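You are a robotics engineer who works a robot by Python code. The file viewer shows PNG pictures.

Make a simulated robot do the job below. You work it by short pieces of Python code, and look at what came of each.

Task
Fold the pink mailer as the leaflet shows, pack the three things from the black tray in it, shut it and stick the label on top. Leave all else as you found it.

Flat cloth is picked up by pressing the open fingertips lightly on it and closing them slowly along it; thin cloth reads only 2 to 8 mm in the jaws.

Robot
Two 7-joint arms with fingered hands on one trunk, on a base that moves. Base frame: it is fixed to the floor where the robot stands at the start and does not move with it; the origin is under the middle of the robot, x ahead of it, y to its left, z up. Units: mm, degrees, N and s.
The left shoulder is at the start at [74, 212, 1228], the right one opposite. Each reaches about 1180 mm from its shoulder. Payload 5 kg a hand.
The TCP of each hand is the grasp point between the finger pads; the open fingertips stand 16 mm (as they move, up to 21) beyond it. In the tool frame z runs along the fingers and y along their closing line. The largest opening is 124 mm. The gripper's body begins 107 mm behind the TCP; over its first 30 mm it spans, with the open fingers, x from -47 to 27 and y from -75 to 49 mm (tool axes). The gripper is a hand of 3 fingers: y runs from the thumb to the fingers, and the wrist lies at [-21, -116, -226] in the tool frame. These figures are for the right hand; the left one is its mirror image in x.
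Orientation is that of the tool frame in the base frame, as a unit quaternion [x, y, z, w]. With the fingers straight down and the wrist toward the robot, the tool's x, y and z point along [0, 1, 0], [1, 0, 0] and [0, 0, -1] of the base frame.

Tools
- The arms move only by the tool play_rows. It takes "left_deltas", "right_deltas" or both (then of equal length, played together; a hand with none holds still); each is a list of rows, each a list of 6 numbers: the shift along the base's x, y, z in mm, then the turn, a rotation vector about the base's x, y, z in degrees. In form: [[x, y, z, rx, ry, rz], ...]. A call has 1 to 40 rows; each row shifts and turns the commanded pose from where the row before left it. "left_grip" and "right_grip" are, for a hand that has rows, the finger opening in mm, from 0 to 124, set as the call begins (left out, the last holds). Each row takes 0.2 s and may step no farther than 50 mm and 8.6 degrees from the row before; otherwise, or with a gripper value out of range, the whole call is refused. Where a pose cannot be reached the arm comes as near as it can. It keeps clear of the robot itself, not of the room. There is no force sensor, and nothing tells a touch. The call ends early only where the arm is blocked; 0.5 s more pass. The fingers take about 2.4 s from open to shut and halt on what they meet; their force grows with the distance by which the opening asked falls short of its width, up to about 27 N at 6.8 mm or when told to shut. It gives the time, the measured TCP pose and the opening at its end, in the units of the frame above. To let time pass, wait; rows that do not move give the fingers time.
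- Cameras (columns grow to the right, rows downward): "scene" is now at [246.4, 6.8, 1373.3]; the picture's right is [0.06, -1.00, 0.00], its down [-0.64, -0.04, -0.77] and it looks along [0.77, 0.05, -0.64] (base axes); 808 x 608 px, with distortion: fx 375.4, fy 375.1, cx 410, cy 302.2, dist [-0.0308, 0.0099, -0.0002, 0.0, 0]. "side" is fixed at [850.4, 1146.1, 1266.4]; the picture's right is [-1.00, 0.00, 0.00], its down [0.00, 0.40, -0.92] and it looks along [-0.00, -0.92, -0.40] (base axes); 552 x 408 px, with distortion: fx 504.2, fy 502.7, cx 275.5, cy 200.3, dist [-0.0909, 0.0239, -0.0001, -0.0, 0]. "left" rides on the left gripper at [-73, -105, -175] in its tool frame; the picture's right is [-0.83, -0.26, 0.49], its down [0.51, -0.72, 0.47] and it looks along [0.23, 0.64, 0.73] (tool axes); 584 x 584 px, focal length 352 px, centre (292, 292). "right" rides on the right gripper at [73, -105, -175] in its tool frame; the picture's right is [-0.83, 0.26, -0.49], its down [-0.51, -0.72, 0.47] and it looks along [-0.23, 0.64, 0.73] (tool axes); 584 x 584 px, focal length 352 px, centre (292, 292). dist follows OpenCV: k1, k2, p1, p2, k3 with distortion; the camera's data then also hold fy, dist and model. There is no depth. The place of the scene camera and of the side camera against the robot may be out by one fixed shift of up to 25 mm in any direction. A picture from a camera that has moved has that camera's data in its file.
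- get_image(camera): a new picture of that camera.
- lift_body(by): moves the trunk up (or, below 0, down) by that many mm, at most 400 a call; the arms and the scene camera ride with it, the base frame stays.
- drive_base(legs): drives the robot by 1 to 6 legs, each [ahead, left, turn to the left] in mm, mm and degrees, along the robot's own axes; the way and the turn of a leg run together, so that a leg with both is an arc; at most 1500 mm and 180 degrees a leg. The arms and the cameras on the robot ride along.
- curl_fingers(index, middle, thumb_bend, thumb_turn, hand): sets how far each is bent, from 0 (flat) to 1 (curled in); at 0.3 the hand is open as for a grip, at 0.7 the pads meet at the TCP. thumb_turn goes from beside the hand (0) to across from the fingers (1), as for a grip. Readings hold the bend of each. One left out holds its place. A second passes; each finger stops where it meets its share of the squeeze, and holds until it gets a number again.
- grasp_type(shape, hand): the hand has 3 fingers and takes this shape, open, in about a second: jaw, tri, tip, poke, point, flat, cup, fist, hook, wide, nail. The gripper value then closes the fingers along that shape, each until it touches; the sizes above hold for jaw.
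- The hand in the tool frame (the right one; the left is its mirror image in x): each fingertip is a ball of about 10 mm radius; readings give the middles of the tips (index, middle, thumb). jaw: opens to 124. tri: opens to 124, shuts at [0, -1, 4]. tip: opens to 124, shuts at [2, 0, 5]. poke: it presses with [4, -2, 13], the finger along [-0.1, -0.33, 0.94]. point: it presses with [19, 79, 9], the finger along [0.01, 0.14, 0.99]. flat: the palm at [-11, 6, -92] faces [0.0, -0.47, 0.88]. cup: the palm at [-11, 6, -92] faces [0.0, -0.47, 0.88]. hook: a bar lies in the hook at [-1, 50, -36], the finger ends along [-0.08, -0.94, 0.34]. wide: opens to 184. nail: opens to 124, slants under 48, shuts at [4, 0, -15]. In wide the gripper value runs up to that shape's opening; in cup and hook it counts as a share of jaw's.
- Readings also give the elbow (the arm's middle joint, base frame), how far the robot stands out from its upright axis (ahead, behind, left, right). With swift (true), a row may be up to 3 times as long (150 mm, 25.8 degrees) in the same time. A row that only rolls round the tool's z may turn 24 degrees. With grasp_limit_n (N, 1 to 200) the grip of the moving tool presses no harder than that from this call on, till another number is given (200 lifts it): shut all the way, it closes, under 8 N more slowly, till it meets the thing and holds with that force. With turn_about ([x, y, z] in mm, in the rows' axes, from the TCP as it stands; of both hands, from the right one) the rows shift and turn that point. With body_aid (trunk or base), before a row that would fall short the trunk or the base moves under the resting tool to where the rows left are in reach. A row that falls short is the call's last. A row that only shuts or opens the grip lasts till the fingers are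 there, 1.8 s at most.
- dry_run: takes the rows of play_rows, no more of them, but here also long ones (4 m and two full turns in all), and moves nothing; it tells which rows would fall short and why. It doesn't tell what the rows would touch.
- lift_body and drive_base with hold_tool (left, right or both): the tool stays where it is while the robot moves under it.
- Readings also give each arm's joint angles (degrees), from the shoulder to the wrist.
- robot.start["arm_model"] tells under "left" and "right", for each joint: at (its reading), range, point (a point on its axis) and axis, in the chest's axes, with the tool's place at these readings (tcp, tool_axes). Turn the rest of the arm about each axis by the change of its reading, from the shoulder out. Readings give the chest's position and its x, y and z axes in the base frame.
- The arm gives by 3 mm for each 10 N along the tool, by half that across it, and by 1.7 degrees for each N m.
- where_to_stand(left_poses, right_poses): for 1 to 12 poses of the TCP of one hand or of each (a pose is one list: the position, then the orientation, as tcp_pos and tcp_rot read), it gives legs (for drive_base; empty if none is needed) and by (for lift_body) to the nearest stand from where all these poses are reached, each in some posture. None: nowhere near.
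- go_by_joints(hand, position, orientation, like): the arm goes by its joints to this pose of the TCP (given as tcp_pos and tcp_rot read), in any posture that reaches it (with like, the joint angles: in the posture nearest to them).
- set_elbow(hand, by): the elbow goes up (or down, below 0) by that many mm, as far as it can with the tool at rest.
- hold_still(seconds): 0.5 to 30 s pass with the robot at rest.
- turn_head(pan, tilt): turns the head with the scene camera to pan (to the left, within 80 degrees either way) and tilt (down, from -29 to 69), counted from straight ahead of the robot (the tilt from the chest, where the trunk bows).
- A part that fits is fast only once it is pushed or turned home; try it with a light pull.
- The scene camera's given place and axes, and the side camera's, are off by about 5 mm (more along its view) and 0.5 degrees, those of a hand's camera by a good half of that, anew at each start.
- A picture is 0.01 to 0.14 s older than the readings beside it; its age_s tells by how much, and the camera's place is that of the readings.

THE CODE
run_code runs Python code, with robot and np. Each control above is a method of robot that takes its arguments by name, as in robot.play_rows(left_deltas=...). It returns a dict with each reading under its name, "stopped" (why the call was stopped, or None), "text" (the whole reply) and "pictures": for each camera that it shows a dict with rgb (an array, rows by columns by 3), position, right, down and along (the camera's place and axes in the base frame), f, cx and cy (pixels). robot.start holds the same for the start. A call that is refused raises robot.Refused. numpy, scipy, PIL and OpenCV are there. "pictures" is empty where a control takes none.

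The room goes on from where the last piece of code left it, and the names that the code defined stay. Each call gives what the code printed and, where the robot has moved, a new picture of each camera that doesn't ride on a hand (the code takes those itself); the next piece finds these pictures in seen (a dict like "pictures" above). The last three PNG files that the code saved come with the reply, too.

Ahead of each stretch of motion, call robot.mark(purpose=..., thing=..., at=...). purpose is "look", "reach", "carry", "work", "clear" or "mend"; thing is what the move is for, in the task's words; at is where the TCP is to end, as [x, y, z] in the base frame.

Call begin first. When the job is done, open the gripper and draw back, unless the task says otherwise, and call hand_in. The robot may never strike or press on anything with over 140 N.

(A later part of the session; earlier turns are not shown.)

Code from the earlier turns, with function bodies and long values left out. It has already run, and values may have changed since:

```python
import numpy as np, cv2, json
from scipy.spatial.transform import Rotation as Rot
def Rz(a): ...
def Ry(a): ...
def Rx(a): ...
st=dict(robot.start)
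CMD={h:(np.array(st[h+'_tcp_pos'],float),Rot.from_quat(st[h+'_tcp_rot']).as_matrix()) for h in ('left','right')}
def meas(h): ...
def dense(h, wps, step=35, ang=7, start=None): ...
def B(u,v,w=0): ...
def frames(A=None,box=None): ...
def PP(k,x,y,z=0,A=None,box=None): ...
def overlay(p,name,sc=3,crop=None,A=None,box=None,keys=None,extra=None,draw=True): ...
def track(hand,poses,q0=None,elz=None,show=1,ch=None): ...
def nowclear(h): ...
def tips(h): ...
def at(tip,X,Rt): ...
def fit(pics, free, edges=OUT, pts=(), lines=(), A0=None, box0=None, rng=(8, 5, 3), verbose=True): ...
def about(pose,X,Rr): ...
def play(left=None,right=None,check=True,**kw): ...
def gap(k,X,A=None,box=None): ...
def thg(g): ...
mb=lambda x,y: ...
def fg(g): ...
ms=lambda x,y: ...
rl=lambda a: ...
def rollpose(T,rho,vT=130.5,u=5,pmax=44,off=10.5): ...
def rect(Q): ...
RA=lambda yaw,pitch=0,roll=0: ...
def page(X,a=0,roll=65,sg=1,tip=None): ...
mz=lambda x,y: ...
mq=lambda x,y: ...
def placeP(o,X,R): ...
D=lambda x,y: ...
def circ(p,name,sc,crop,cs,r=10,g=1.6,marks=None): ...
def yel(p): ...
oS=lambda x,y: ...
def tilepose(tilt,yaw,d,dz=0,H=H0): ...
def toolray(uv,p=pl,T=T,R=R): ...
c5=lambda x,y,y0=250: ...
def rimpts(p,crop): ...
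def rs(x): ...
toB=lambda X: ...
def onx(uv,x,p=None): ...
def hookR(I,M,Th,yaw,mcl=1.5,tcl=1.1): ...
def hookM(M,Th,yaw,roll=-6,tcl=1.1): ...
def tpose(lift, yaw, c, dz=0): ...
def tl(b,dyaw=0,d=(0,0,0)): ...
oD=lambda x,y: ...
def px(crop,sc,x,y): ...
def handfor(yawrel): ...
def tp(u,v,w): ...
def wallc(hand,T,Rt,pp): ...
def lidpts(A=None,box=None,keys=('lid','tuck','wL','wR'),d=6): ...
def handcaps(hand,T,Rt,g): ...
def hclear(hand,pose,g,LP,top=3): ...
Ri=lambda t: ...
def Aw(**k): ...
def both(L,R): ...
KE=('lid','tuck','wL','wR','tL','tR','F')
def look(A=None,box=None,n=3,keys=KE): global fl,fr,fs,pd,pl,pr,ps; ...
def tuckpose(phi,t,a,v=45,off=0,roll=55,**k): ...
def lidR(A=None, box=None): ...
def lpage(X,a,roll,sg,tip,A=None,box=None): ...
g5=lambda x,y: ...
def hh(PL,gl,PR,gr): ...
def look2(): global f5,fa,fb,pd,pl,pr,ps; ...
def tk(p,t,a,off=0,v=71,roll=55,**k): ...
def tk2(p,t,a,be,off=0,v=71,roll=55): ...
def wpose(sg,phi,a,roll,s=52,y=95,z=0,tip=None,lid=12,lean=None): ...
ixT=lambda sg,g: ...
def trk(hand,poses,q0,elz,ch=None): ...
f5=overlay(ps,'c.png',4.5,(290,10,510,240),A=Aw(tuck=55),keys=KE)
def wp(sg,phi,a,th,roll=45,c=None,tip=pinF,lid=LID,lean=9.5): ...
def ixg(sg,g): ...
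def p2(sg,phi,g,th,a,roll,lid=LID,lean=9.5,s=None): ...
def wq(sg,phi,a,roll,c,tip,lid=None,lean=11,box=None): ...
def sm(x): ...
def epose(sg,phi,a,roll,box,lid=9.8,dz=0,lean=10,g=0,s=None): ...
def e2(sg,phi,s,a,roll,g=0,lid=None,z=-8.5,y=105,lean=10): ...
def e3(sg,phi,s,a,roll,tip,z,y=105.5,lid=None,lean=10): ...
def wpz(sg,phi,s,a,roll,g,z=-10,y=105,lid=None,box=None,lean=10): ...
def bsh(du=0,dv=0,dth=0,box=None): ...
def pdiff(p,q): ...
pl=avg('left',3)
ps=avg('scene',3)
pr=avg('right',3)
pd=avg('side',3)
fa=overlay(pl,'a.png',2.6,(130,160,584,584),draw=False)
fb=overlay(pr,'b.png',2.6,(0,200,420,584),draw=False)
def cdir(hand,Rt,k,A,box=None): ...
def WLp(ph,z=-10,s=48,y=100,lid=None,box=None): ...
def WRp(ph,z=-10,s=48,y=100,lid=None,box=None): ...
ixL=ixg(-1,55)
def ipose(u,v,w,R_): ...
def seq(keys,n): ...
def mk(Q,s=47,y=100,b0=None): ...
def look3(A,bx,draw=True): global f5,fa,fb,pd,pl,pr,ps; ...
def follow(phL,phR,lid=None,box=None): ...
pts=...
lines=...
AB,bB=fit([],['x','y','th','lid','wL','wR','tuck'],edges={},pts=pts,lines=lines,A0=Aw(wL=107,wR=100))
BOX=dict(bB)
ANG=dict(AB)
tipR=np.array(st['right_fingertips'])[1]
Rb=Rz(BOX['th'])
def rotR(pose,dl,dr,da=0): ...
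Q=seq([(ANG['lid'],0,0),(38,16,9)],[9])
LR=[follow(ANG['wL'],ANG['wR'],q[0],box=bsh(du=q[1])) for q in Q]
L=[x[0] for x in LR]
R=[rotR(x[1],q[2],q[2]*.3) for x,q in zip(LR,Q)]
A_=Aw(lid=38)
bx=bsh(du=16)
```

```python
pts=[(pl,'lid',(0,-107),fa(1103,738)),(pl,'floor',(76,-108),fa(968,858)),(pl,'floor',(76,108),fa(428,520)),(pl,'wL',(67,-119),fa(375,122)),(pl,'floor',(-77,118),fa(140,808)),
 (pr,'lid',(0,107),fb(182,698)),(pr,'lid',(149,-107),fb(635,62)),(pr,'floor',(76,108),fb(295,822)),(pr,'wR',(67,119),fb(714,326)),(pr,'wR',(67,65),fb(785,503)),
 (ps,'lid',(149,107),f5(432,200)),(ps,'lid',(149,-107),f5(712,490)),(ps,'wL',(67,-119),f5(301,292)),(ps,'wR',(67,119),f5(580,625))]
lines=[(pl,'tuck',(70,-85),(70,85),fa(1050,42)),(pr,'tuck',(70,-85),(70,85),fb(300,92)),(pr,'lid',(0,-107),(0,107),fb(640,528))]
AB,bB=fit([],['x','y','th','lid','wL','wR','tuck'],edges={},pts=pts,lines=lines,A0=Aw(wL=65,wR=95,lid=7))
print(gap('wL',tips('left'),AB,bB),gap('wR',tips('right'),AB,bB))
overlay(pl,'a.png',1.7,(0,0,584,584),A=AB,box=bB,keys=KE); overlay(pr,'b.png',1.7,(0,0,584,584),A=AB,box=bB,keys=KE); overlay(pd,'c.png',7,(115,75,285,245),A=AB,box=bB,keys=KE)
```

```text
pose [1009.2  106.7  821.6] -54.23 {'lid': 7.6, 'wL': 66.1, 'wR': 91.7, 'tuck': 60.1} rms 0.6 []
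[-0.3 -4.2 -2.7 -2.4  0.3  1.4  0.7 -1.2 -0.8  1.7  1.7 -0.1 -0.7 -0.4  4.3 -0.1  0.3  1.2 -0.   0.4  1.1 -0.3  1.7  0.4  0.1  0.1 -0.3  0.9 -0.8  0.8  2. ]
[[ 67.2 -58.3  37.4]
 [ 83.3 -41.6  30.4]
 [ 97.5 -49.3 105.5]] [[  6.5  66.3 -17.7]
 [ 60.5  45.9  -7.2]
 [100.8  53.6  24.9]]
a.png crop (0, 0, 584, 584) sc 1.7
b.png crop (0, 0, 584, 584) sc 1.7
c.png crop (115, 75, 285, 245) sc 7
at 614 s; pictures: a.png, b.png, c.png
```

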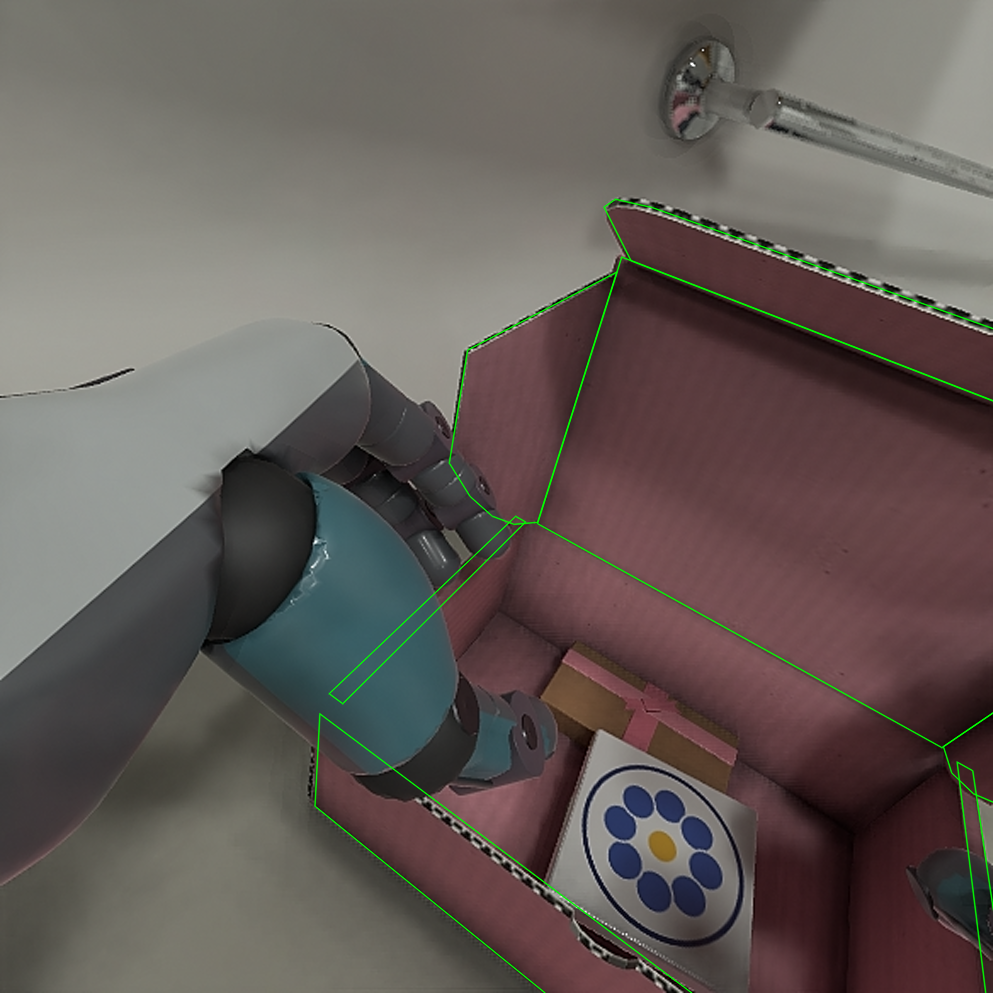

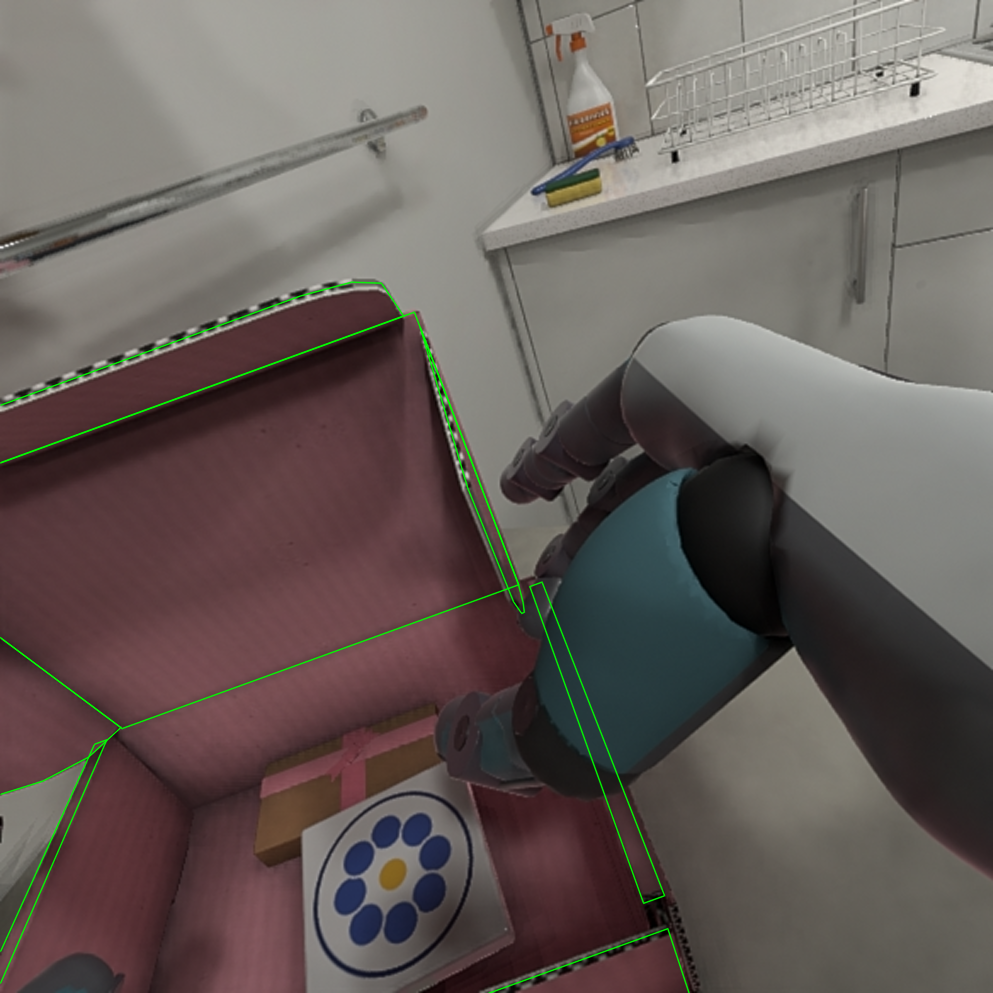

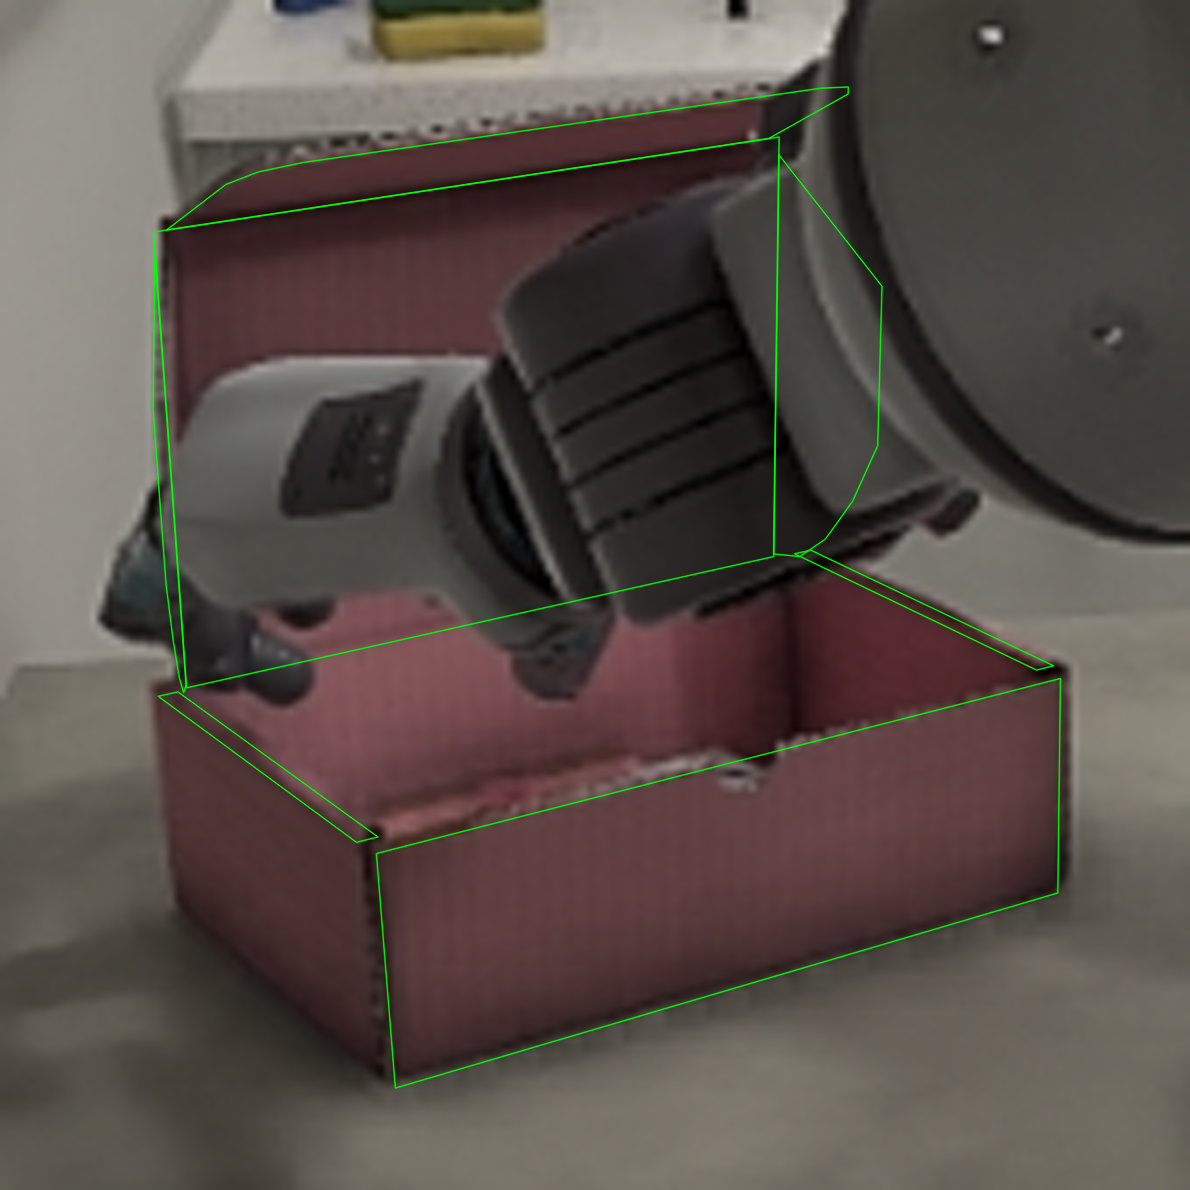

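```python
BOX=dict(bB);BOX['C']=bB['C'].copy();ANG=dict(AB)
def midg(g): return np.array([-16.,9.5+.495*g,5.])
def ixr(g): return np.array([8.3,9.5+.495*g,5.])
def corner(phi,lid,gam,g,tm=8,psi=0,off=0,box=None,zt=-11,tilt=0):
    A_=Aw(wR=phi,lid=lid); f=frames(A_,box); Ft=f['tuck']
    c,s_=np.cos(np.radians(gam)),np.sin(np.radians(gam))
    Rt=Ft[:3,:3]@Ry(tilt)@Rz(psi)@np.array([[1,0,0],[0,s_,-c],[0,c,s_]]).T
    X=(Ft@np.array([tm,-50,-11.5-off,1]))[:3]; T=X-Rt@midg(g)
    th=T+Rt@thg(g); z=gap('wR',[th],A_,box)[0][2]; vv=Ft[:3,1]; n=f['wR'][:3,2]
    return (T+vv*(zt-z)/(vv@n),Rt)
def info(P,g,A_,box=None):
    tp=np.array([ixr(g),midg(g),thg(g)])@P[1].T+P[0]
    return gap('tuck',tp[:2],A_,box).round(0).tolist(),gap('wR',tp[2:],A_,box).round(0).tolist()
for gam,g in ((35,62),(45,75),(50,85)):
  for psi in (-20,0,20):
    P=[corner(98,l,gam,g,psi=psi) for l in (8,25,42,60)]
    P0=dense('right',[(P[0][0]-P[0][1][:,2]*60,P[0][1]),P[0]],start=meas('right'))
    o=trk('right',P0+P,st['right_joint angles'],None)[len(P0):]
    A_=Aw(wR=98,lid=8)
    print(gam,g,psi,info(P[0],g,A_),[x for x in hclear('right',P[0],g,lidpts(A_),12) if x[1] not in('th3','ix3','mid3')][:2])
    for x in (o[0],o[2],o[3]): print('     ',x[0].round(0),round(x[1],1),x[2][3].round(0),x[3])
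```

```text
35 62 -20 ([[31.0, -72.0, -12.0], [8.0, -63.0, -11.0]], [[32.0, 105.0, -11.0]]) [(17.4, 'ix2', 'tuck'), (17.5, 'mid2', 'tuck')]
      [ 17.  16. -13. 102. 102. -37. -52.] 0.0 [ 419. -318.  926.] {}
      [ 16.  17. -21. 110.  76. -35. -61.] 0.0 [ 403. -324.  924.] {}
      [ 15.  18. -27. 112.  61. -33. -65.] 0.0 [ 396. -328.  923.] {'disp': (91, 'cam')}
35 62 0 ([[32.0, -64.0, -12.0], [8.0, -64.0, -11.0]], [[47.0, 113.0, -11.0]]) [(17.4, 'mid2', 'tuck'), (17.5, 'ix2', 'tuck')]
      [ 13.  15. -17. 114.  46. -25.  -3.] 0.0 [ 382. -303.  914.] {}
      [ 11.  16. -29. 115.  20. -17. -14.] 0.0 [ 361. -312.  913.] {'disp': (74, 'cam')}
      [ 10.  17. -34. 113.   4. -12. -17.] 0.0 [ 353. -315.  913.] {'disp': (8, 'cam')}
35 62 20 ([[31.0, -62.0, -11.0], [8.0, -70.0, -11.0]], [[60.0, 121.0, -11.0]]) [(17.4, 'mid2', 'tuck'), (17.5, 'ix2', 'tuck')]
      [ 13.  12. -25. 121. -11. -39.  44.] 0.0 [ 382. -277.  909.] {}
      [ 11.  15. -40. 115. -57. -30.  55.] 0.0 [ 359. -293.  909.] {'disp': (55, 'cam')}
      [ 11.  16. -45. 108. -85. -29.  65.] 0.0 [ 355. -297.  909.] {'disp': (-6, 'cam')}
45 75 -20 ([[31.0, -54.0, -12.0], [8.0, -45.0, -11.0]], [[26.0, 102.0, -11.0]]) [(15.7, 'th2', 'wR'), (17.0, 'th2', 'lid')]
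      [ 21.  13. -10. 102.  85. -48. -38.] 0.0 [ 448. -295.  928.] {}
      [ 19.  15. -21. 112.  57. -45. -45.] 0.0 [ 427. -302.  924.] {}
      [ 18.  16. -28. 114.  41. -43. -47.] 0.0 [ 417. -307.  922.] {'disp': (101, 'cam')}
45 75 0 ([[32.0, -44.0, -11.0], [8.0, -44.0, -11.0]], [[47.0, 114.0, -11.0]]) [(17.9, 'th2', 'wR'), (19.7, 'ix2', 'tuck')]
      [ 17.  11. -14. 114.  44. -41.  -2.] 0.0 [ 415. -277.  915.] {}
      [ 14.  14. -29. 117.  14. -33.  -8.] 0.0 [ 387. -290.  912.] {'disp': (107, 'cam')}
      [ 13.  15. -36. 115.  -6. -28.  -8.] 0.0 [ 377. -296.  912.] {'disp': (37, 'cam')}
45 75 20 ([[31.0, -42.0, -12.0], [8.0, -51.0, -11.0]], [[66.0, 125.0, -11.0]]) [(19.6, 'mid2', 'tuck'), (19.7, 'ix2', 'tuck')]
      [ 17.   8. -22. 121.   3. -51.  32.] 0.0 [ 415. -250.  911.] {}
      [ 14.  12. -40. 117. -38. -41.  37.] 0.0 [ 384. -271.  908.] {'disp': (90, 'bulb')}
      [ 13.  13. -47. 110. -62. -38.  44.] 0.0 [ 377. -278.  908.] {'leaf': (114, 'cam'), 'disp': (5, 'cam')}
50 85 -20 ([[31.0, -42.0, -11.0], [8.0, -34.0, -11.0]], [[22.0, 100.0, -11.0]]) [(14.1, 'th2', 'wR'), (14.6, 'th2', 'lid')]
      [ 23.  12.  -9. 101.  79. -54. -34.] 0.0 [ 467. -284.  932.] {}
      [ 21.  13. -21. 112.  51. -51. -39.] 0.0 [ 444. -292.  926.] {}
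      [ 20.  15. -30. 114.  33. -48. -41.] 0.0 [ 434. -297.  924.] {'disp': (109, 'cam')}
50 85 0 ([[32.0, -31.0, -11.0], [8.0, -31.0, -11.0]], [[47.0, 114.0, -11.0]]) [(16.3, 'th2', 'wR'), (20.6, 'mid2', 'tuck')]
      [ 19.   9. -13. 113.  44. -48.  -2.] 0.0 [ 436. -264.  919.] {}
      [ 16.  12. -29. 117.  12. -41.  -7.] 0.0 [ 406. -277.  913.] {}
      [ 15.  14. -38. 115.  -8. -36.  -6.] 0.0 [ 395. -285.  913.] {'disp': (53, 'cam')}
50 85 20 ([[31.0, -29.0, -12.0], [8.0, -38.0, -11.0]], [[70.0, 127.0, -11.0]]) [(20.5, 'ix2', 'tuck'), (20.6, 'mid2', 'tuck')]
      [ 19.   7. -21. 120.   7. -58.  28.] 0.0 [ 435. -235.  915.] {}
      [ 16.  11. -41. 117. -32. -47.  32.] 0.0 [ 402. -258.  909.] {'leaf': (114, 'cam'), 'disp': (91, 'bulb')}
      [ 16.  12. -49. 110. -55. -44.  37.] 0.0 [ 394. -267.  909.] {'leaf': (101, 'cam'), 'disp': (19, 'cam')}
at 614 s; pictures: none, as the robot has not moved
```

```python
ANG['wR']=48
gC=75; gam=45
def cornS(phi,s,lid,off=0,zt=-11,box=None):
    # thumb at distance s from the crease; same hand orientation as corner()
    P=corner(98,lid,gam,gC,box=box); A_=Aw(wR=phi,lid=lid)
    y=gap('wR',[P[0]+P[1]@thg(gC)],Aw(wR=98,lid=lid),box)[0][1]
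    return at(thg(gC),PP('wR',s,y+off,zt,A_,box),P[1])
Ppre=cornS(48,54,7.6,off=2,zt=-20)
print(info(Ppre,gC,ANG))
for ph,s in ((48,54),(65,52),(80,50),(98,47)): print(ph,info(cornS(ph,s,7.6,off=2),gC,Aw(wR=ph)))
Rb=Rz(BOX['th']); C0=CMD['right']
def slerp(R0,R1,t): return Rot.from_rotvec(Rot.from_matrix(R1@R0.T).as_rotvec()*t).as_matrix()@R0
print(toB(C0[0]),toB(Ppre[0]))
WR=[(C0[0]+Rb@np.array([-6,-40,14.]),slerp(C0[1],Ppre[1],.06),18),(B(0,-190,185),slerp(C0[1],Ppre[1],.3),25),(B(22,-185,232),slerp(C0[1],Ppre[1],.72),25),(Ppre[0]+Rb@np.array([2,-30,8.]),Ppre[1],22),(Ppre[0],Ppre[1],12)]
PR=dense('right',WR,ang=7.5)
LP=lidpts(d=4,keys=('lid','tuck','wL','wR','tR','tL','F'))
o=trk('right',PR,st['right_joint angles'],None)
for p,x in zip(PR,o): print(toB(p[0]).round(0),hclear('right',p,gC,LP,1),x[0].round(0),x[3])
Rl=CMD['left'][1]
print(toB(tips('left')[0]))
Pl0=at(ixL,PP('wL',45,-103,-15),Rl)
WPl=[ipose(-12,125,133,Rl),ipose(-8,152,152,Rl),ipose(15,152,166,Rl),Pl0]
PL=dense('left',[(p,R_,14) for p,R_ in WPl])
o=trk('left',PL,st['left_joint angles'],None)
for p,x in zip(PL,o): print(toB(p[0]+p[1]@ixL).round(0),hclear('left',p,55,LP,1),x[0].round(0),x[3])
```

```text
([[15.0, -91.0, -24.0], [-9.0, -91.0, -24.0]], [[54.0, 116.0, -20.0]])
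48 ([[20.0, -84.0, -21.0], [-4.0, -84.0, -21.0]], [[54.0, 116.0, -11.0]])
65 ([[29.0, -71.0, -16.0], [4.0, -71.0, -16.0]], [[52.0, 116.0, -11.0]])
80 ([[33.0, -59.0, -14.0], [9.0, -59.0, -14.0]], [[50.0, 116.0, -11.0]])
98 ([[33.0, -44.0, -13.0], [9.0, -44.0, -13.0]], [[47.0, 116.0, -11.0]])
[  0.8 -98.5 127.8] [  54.3 -127.   220.1]
[  -1. -112.  132.] [(-10.5, 'ix3', 'wR')] [  24.    3.  -50.  105.  -55. -102.  127.] {'leaf': (58, 'wrist'), 'disp': (35, 'bulb')}
[  -3. -125.  137.] [(-7.6, 'ix3', 'wR')] [  23.    4.  -50.  108.  -55. -102.  126.] {'leaf': (68, 'wrist'), 'disp': (39, 'bulb')}
[  -5. -138.  142.] [(0.0, 'ix3', 'wR')] [  21.    6.  -51.  110.  -55. -101.  124.] {'leaf': (79, 'wrist'), 'disp': (44, 'bulb')}
[  -4. -151.  153.] [(8.3, 'ix3', 'wR')] [ 19.   8. -50. 115. -56. -97. 120.] {'leaf': (106, 'wrist'), 'disp': (56, 'bulb')}
[  -3. -164.  163.] [(16.3, 'ix3', 'wR')] [ 17.  11. -49. 119. -55. -92. 116.] {'disp': (73, 'bulb')}
[  -1. -177.  174.] [(24.1, 'ix3', 'wR')] [ 14.  14. -48. 123. -54. -86. 113.] {'disp': (95, 'bulb')}
[   0. -190.  185.] [(33.8, 'ix3', 'wR')] [ 12.  16. -46. 127. -53. -81. 109.] {'disp': (119, 'bulb')}
[   4. -189.  193.] [(34.4, 'ix3', 'wR')] [ 10.  18. -43. 129. -50. -73. 104.] {}
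[   7. -188.  201.] [(36.2, 'ix3', 'wR')] [  8.  19. -39. 130. -46. -65.  99.] {}
[  11. -188.  208.] [(39.0, 'ix3', 'wR')] [  6.  20. -35. 131. -40. -58.  92.] {}
[  15. -187.  216.] [(42.7, 'ix3', 'wR')] [  5.  20. -31. 132. -32. -51.  84.] {}
[  18. -186.  224.] [(46.7, 'mid3', 'wR')] [  4.  20. -26. 132. -22. -45.  73.] {}
[  22. -185.  232.] [(48.3, 'ix3', 'tuck')] [  4.  20. -22. 132.  -9. -40.  60.] {}
[  31. -178.  231.] [(40.9, 'ix3', 'tuck')] [  5.  20. -18. 130.   6. -37.  45.] {}
[  39. -171.  230.] [(33.1, 'mid3', 'lid')] [  6.  19. -15. 128.  22. -36.  28.] {}
[  48. -164.  229.] [(27.4, 'mid3', 'lid')] [  9.  19. -12. 125.  38. -38.  12.] {}
[  56. -157.  228.] [(24.3, 'mid3', 'lid')] [ 11.  18.  -9. 121.  51. -41.  -1.] {}
[  56. -147.  225.] [(19.1, 'ix3', 'tuck')] [ 12.  18. -10. 120.  50. -41.  -1.] {}
[  55. -137.  223.] [(15.5, 'ix3', 'tuck')] [ 13.  18. -11. 119.  49. -40.  -1.] {}
[  54. -127.  220.] [(8.1, 'th3', 'wR')] [ 14.  18. -12. 118.  49. -39.  -0.] {}
[ -3.6 100.1 124.2]
[ -8. 113. 129.] [(12.9, 'ix2', 'wL')] [  81.   52. -104.   85.  -12.    9.  143.] {'leaf': (55, 'bulb')}
[-12. 125. 133.] [(13.2, 'ix3', 'wL')] [  82.   52. -104.   83.  -13.   11.  144.] {'leaf': (60, 'bulb')}
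[-11. 134. 139.] [(9.2, 'ix3', 'wL')] [  82.   52. -103.   82.  -17.   12.  148.] {'leaf': (67, 'bulb')}
[ -9. 143. 146.] [(9.1, 'ix3', 'wL')] [  82.   51. -102.   81.  -20.   13.  150.] {'leaf': (73, 'bulb')}
[ -8. 152. 152.] [(12.8, 'ix3', 'wL')] [  82.   51. -101.   80.  -22.   15.  153.] {'leaf': (80, 'bulb'), 'shelf': (118, 'bulb')}
[  4. 152. 159.] [(6.7, 'ix3', 'wL')] [ 82.  50. -99.  79. -27.  15. 158.] {'leaf': (86, 'bulb'), 'shelf': (112, 'bulb')}
[ 15. 152. 166.] [(7.7, 'ix3', 'wL')] [ 81.  49. -98.  79. -32.  15. 163.] {'leaf': (92, 'bulb'), 'shelf': (105, 'bulb')}
[ 24. 146. 170.] [(5.5, 'ix3', 'wL')] [ 82.  49. -98.  80. -36.  14. 167.] {'leaf': (93, 'bulb'), 'shelf': (103, 'bulb')}
[ 33. 139. 173.] [(3.2, 'ix3', 'wL')] [ 82.  48. -98.  81. -40.  13. 171.] {'leaf': (95, 'bulb'), 'shelf': (102, 'bulb')}
at 614 s; pictures: none, as the robot has not moved
```

```python
gC=85
print(info(corner(98,7.6,gam,gC),gC,Aw(wR=98)))
Ppre=cornS(48,55,7.6,off=2,zt=-19)
WR=[(C0[0]+Rb@np.array([-2,-48,14.]),slerp(C0[1],Ppre[1],.06),18),(B(0,-185,185),slerp(C0[1],Ppre[1],.3),25),(B(22,-180,228),slerp(C0[1],Ppre[1],.72),25),(Ppre[0]+Rb@np.array([2,-30,7.]),Ppre[1],22),(Ppre[0],Ppre[1],14)]
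PR=dense('right',WR,ang=8.3)
print([hclear('right',p,gC,LP,1)[0][0] for p in PR])
PL=dense('left',[(p,R_,9) for p,R_ in WPl]); print(len(PL),len(PR))
robot.mark(purpose='mend',thing='lid and wings of the pink mailer',at=[float(x) for x in PR[-1][0]])
r=play(left=PL,right=PR,rg=gC)
print(np.array(st['left_fingertips']),np.array(st['right_fingertips']))
print(gap('wL',tips('left')),gap('wR',tips('right')),gap('tuck',tips('right'))); print(nowclear('left'),nowclear('right'))
look3(ANG,BOX); fb=overlay(pr,'b.png',1.9,(0,0,584,584),keys=KE)
```

```text
([[32.0, -36.0, -11.0], [8.0, -36.0, -11.0]], [[50.0, 108.0, -11.0]])
[-8.8, 2.3, 13.0, 19.7, 25.7, 33.2, 33.2, 34.6, 37.5, 41.9, 42.0, 34.7, 28.0, 24.0, 22.5, 18.6, 15.1, 7.0]
13 18
left tcp [1105.1  175.4  986.8] err [-0.5  0.9 -0.4] [-0.3  0.3 -0.1] grip 54.3 elbow [651.4, 557.6, 1311.3] q [89.8, 47.2, -110.4, 80.7, -8.1, 11.1, 145.3]
right tcp [ 941.4  -10.4 1038. ] err [ 0.1 -0.5 -0.8] [ 0.3  0.2 -0.1] grip 86.3 elbow [520.1, -551.3, 1139.9] q [47.2, 52.7, -64.8, 117.1, -19.0, -20.0, 101.5]
[[ -8.8  36.9   4.9]
 [ 15.4  37.5   5.6]
 [ -0.2 -37.7   3.5]] [[  8.2  51.7   5.7]
 [-16.1  52.1   4.2]
 [  0.3 -53.5   4.2]]
[[  45.9 -103.   -14.1]
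 [  62.   -86.3  -21.1]
 [  76.2  -94.    54. ]] [[-17.1 175.8  17. ]
 [-32.7 164.8   1.9]
 [ 55.7 108.4 -18.9]] [[  12.2  -82.9  -23.9]
 [ -12.1  -83.7  -25.2]
 [   4.7 -158.3   49.5]]
{'leaf': (111, 'bulb'), 'shelf': (88, 'bulb')} {}
a.png crop (130, 160, 584, 584) sc 2.6
b.png crop (0, 160, 454, 584) sc 2.6
c.png crop (280, 10, 500, 240) sc 4.5
b.png crop (0, 0, 584, 584) sc 1.9
at 618 s; pictures: scene, side, a.png, c.png, b.png
```

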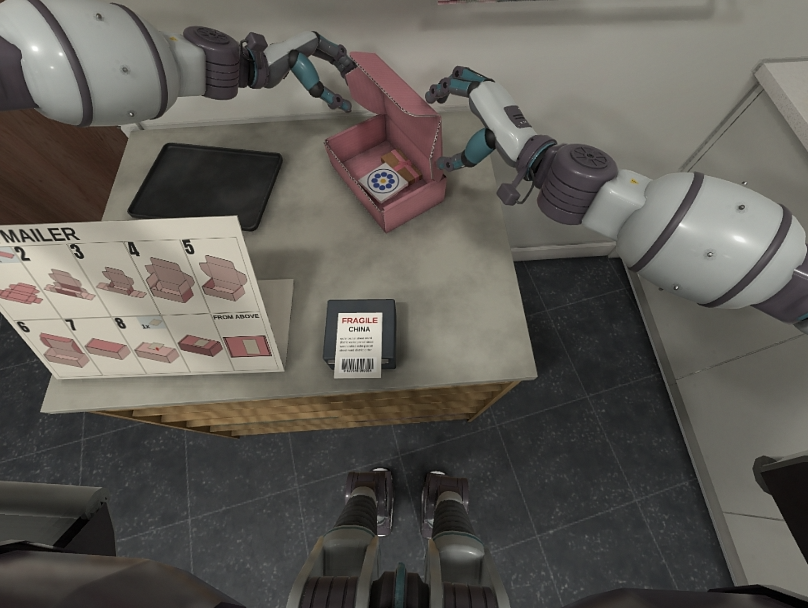

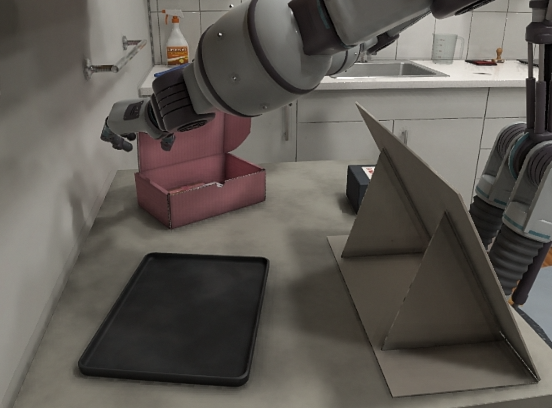

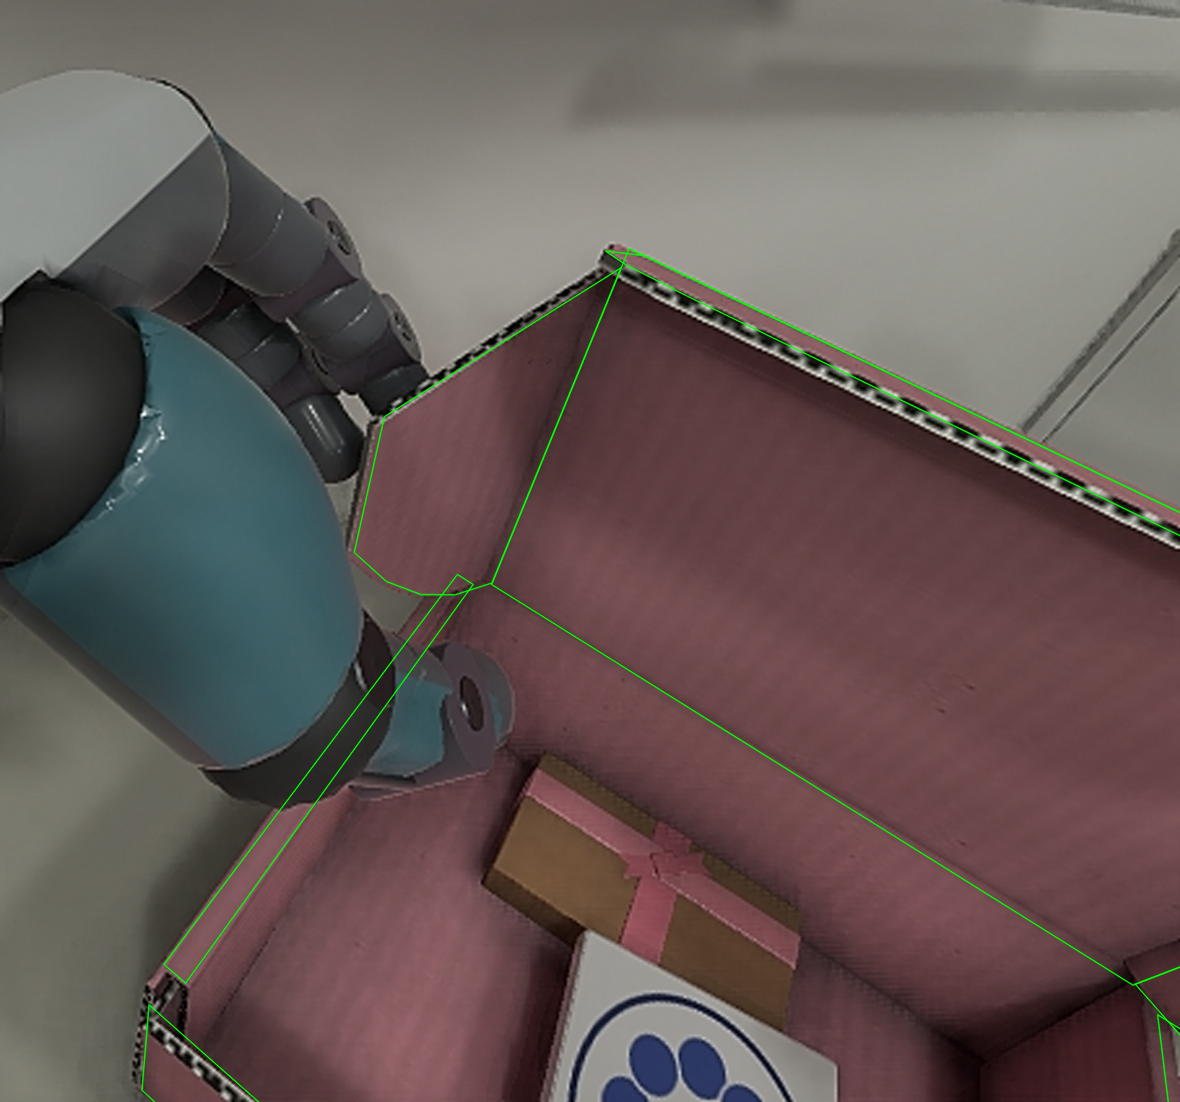

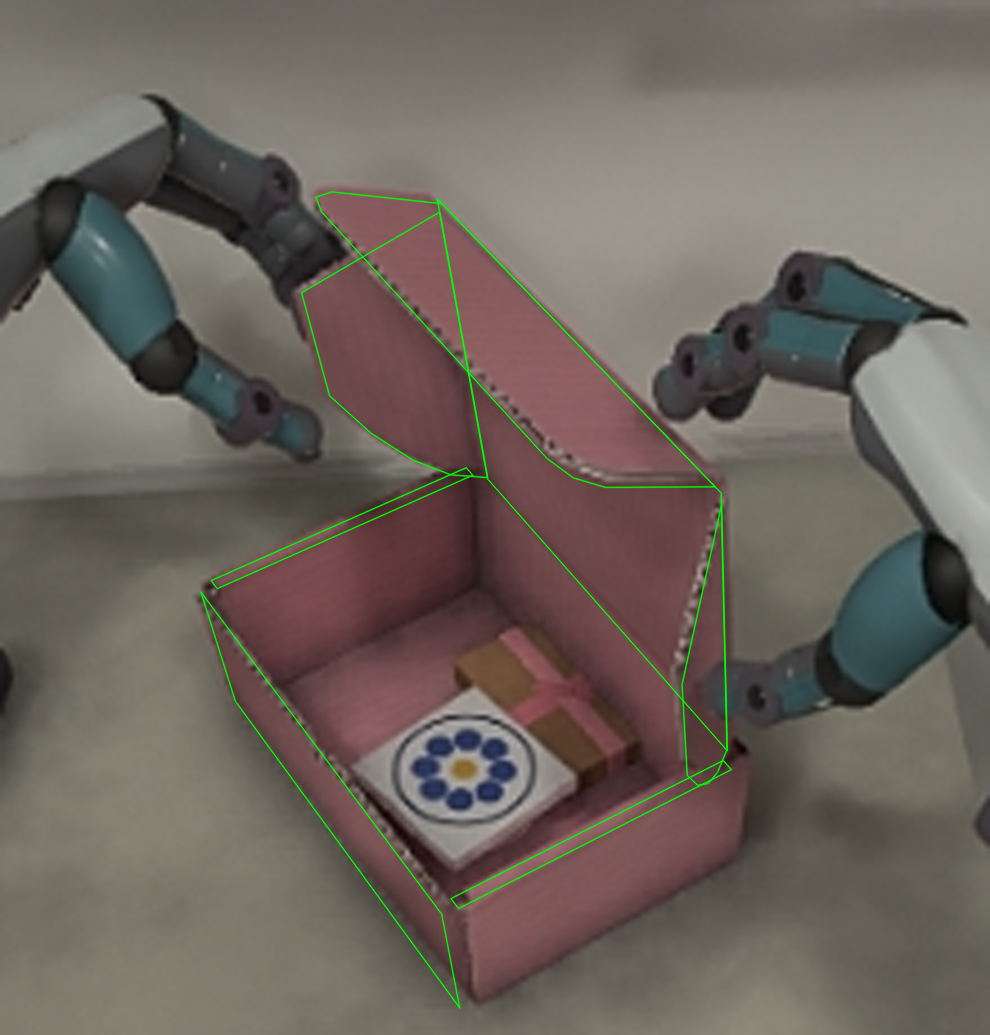

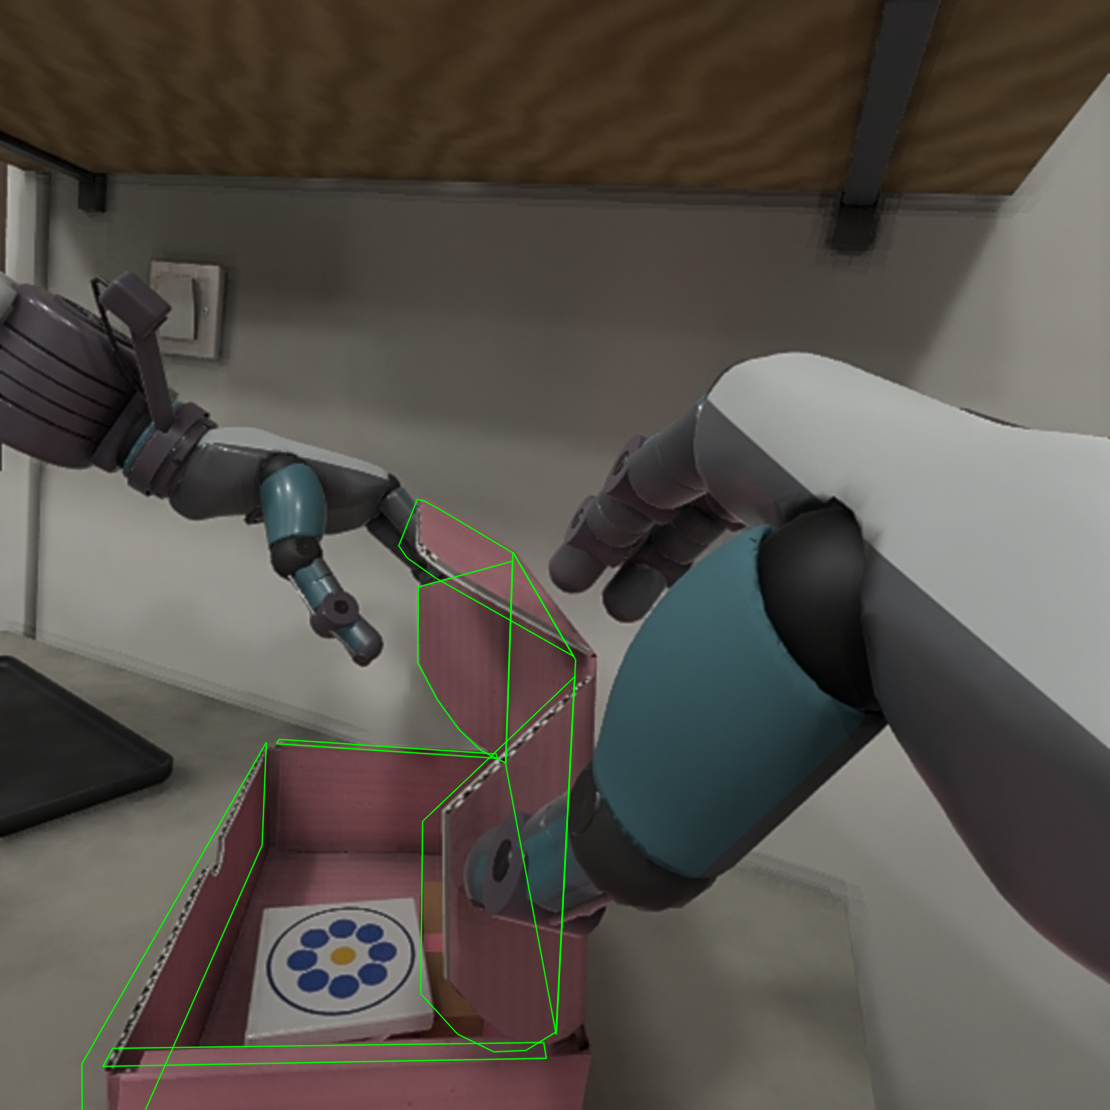

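```python
pts=[(pl,'lid',(0,-107),fa(1124,962)),(pl,'floor',(76,-108),fa(982,1060)),(pl,'wL',(67,-119),fa(378,420)),(pl,'wL',(67,-65),fa(352,555)),(pl,'F',(75,-116),fa(150,1018)),
 (pr,'lid',(149,-107),fb(594,656)),(pr,'lid',(149,107),fb(514,553)),(pr,'wR',(67,119),fb(445,812)),(pr,'wR',(67,65),fb(448,978)),(pr,'floor',(-76,108),fb(264,850)),(pr,'F',(75,-116),fb(267,745)),(pr,'F',(75,116),fb(114,1068)),(pr,'wL',(67,-119),fb(420,588)),
 (ps,'lid',(149,107),f5(434,199)),(ps,'lid',(149,-107),f5(720,480)),(ps,'floor',(-77,-118),f5(478,1003)),(ps,'wR',(67,119),f5(678,668))]
lines=[(pl,'tuck',(70,-85),(70,85),fa(900,398)),(pr,'tuck',(0,-103),(55,-103),fb(470,585))]
AB,bB=fit([],['x','y','th','lid','wL','wR','tuck','F'],edges={},pts=pts,lines=lines)
print(gap('wL',tips('left'),AB,bB),gap('wR',tips('right'),AB,bB),gap('tuck',tips('right'),AB,bB))
fb=overlay(pr,'b.png',1.9,(0,0,584,584),A=AB,box=bB,keys=KE)
```

```text
pose [1011.2  104.9  821.6] -52.27 {'lid': 7.1, 'wL': 67.1, 'wR': 51.5, 'tuck': 61.4, 'F': 87.7} rms 1.44 []
[-2.1 -1.9 -3.2 -3.   1.9 -0.8 -0.3  0.1  1.2 -1.3  0.4  1.3 -0.8 -1.1 -0.2  0.1 -4.3  1.1 -3.4  2.  -1.9 -1.2 -6.5 -0.2 -2.1 -1.3  0.1 -1.   2.9  0.1 -0.6
  0.9  2.3  0.5 -0.3  1.4]
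[[  44.  -102.4  -13.8]
 [  59.6  -85.6  -21.6]
 [  77.7  -93.1   52.6]] [[ -8.9 176.4  20.5]
 [-25.  165.5   5.7]
 [ 62.5 109.  -18. ]] [[  18.2  -85.4  -21.3]
 [  -6.1  -87.   -22.2]
 [  14.  -160.    53.2]]
b.png crop (0, 0, 584, 584) sc 1.9
at 618 s; pictures: b.png
```

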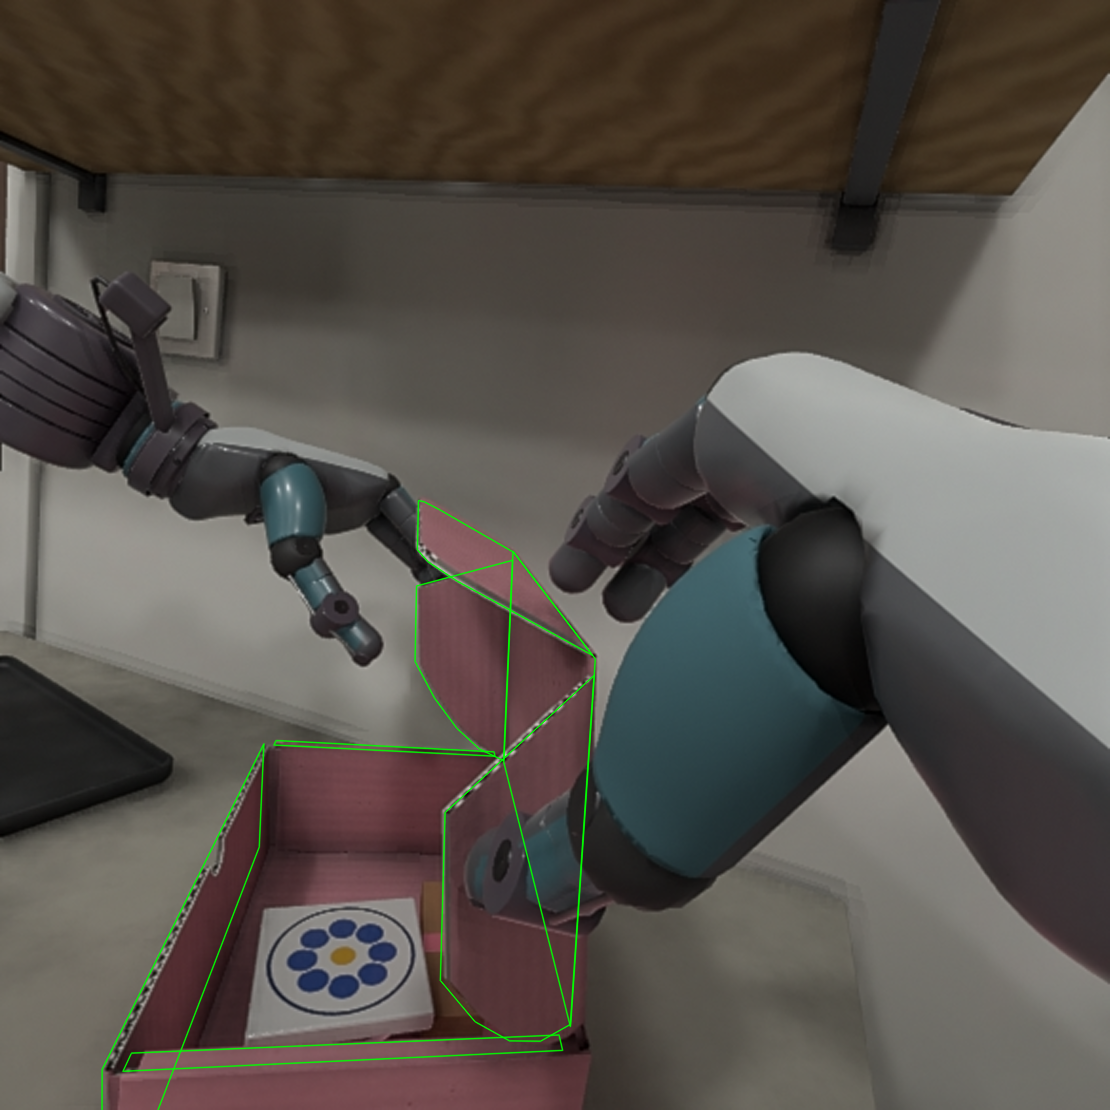

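```python
BOX=dict(bB);BOX['C']=bB['C'].copy();ANG=dict(AB)
Rl=CMD['left'][1]
def lw(phi,s,lid,y=103,z=-11,box=None): return at(ixL,PP('wL',s,-y,z,Aw(wL=phi,lid=lid),box),Rl)
Q=seq([(67,51.5,44,58,-14,-16),(68,54,44,55,-11,-11),(102,99,40,49,-11,-11)],[1,10])
L=[lw(q[0],q[2],ANG['lid'],z=q[4]) for q in Q]; R=[cornS(q[1],q[3],ANG['lid'],off=1,zt=q[5]) for q in Q]
print(info(R[-1],gC,Aw(wR=99)))
track('left',L,show=20); track('right',R,show=20)
robot.mark(purpose='work',thing='lid wings of the pink mailer',at=[float(x) for x in R[-1][0]])
r=play(left=L,right=R)
A_=Aw(wL=102,wR=99)
print(np.array(st['left_fingertips']),np.array(st['right_fingertips']))
print(gap('wL',tips('left'),A_),gap('wR',tips('right'),A_),gap('tuck',tips('right'),A_))
look3(A_,BOX); fb=overlay(pr,'b.png',2.8,(0,200,400,584),A=A_,keys=KE)
```

```text
([[33.0, -36.0, -13.0], [8.0, -36.0, -13.0]], [[49.0, 108.0, -11.0]])
0 [1101.  174.  987.] [  90.   48. -111.   82.   -8.   10.  145.] 0.0 [ 646.  564. 1313.] {'leaf': (108, 'bulb'), 'shelf': (91, 'bulb')}
10 [1079.  163.  987.] [  90.   49. -111.   86.   -8.    7.  145.] 0.0 [ 638.  572. 1316.] {'leaf': (96, 'bulb'), 'shelf': (103, 'bulb')}
0 [ 949.   -1. 1036.] [ 49.  52. -66. 115. -18. -18. 100.] 0.0 [ 532. -546. 1142.] {}
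10 [ 972.   32. 1035.] [ 52.  47. -69. 112. -16. -19.  98.] 0.0 [ 562. -519. 1134.] {}
left tcp [1079.5  164.1  986.7] err [ 0.6  0.7 -0.3] [-0.2  0.2  0. ] grip 54.8 elbow [637.6, 571.3, 1315.2] q [89.8, 49.0, -111.2, 85.8, -7.9, 7.5, 144.8]
right tcp [ 973.1   29.9 1034.6] err [ 1.  -2.1 -0.4] [0.  0.2 0.2] grip 83.5 elbow [559.4, -520.8, 1135.6] q [52.8, 47.4, -69.2, 111.3, -16.3, -18.8, 99.1]
[[ -8.8  36.9   4.9]
 [ 15.4  37.5   5.6]
 [ -0.2 -37.7   3.5]] [[  8.2  51.7   5.7]
 [-16.1  52.1   4.2]
 [  0.1 -53.7   3.6]]
[[  40.4 -103.   -11.4]
 [  48.7  -86.2  -26.7]
 [ 106.   -93.7   23.9]] [[ 31.5 174.4  67.6]
 [  9.7 163.9  70.3]
 [ 47.  106.7 -12.1]] [[  30.2  -35.3  -12.4]
 [   5.9  -36.1  -13.7]
 [  22.1 -111.6   60.3]]
a.png crop (130, 160, 584, 584) sc 2.6
b.png crop (0, 160, 454, 584) sc 2.6
c.png crop (280, 10, 500, 240) sc 4.5
b.png crop (0, 200, 400, 584) sc 2.8
at 621 s; pictures: scene, side, a.png, c.png, b.png
```

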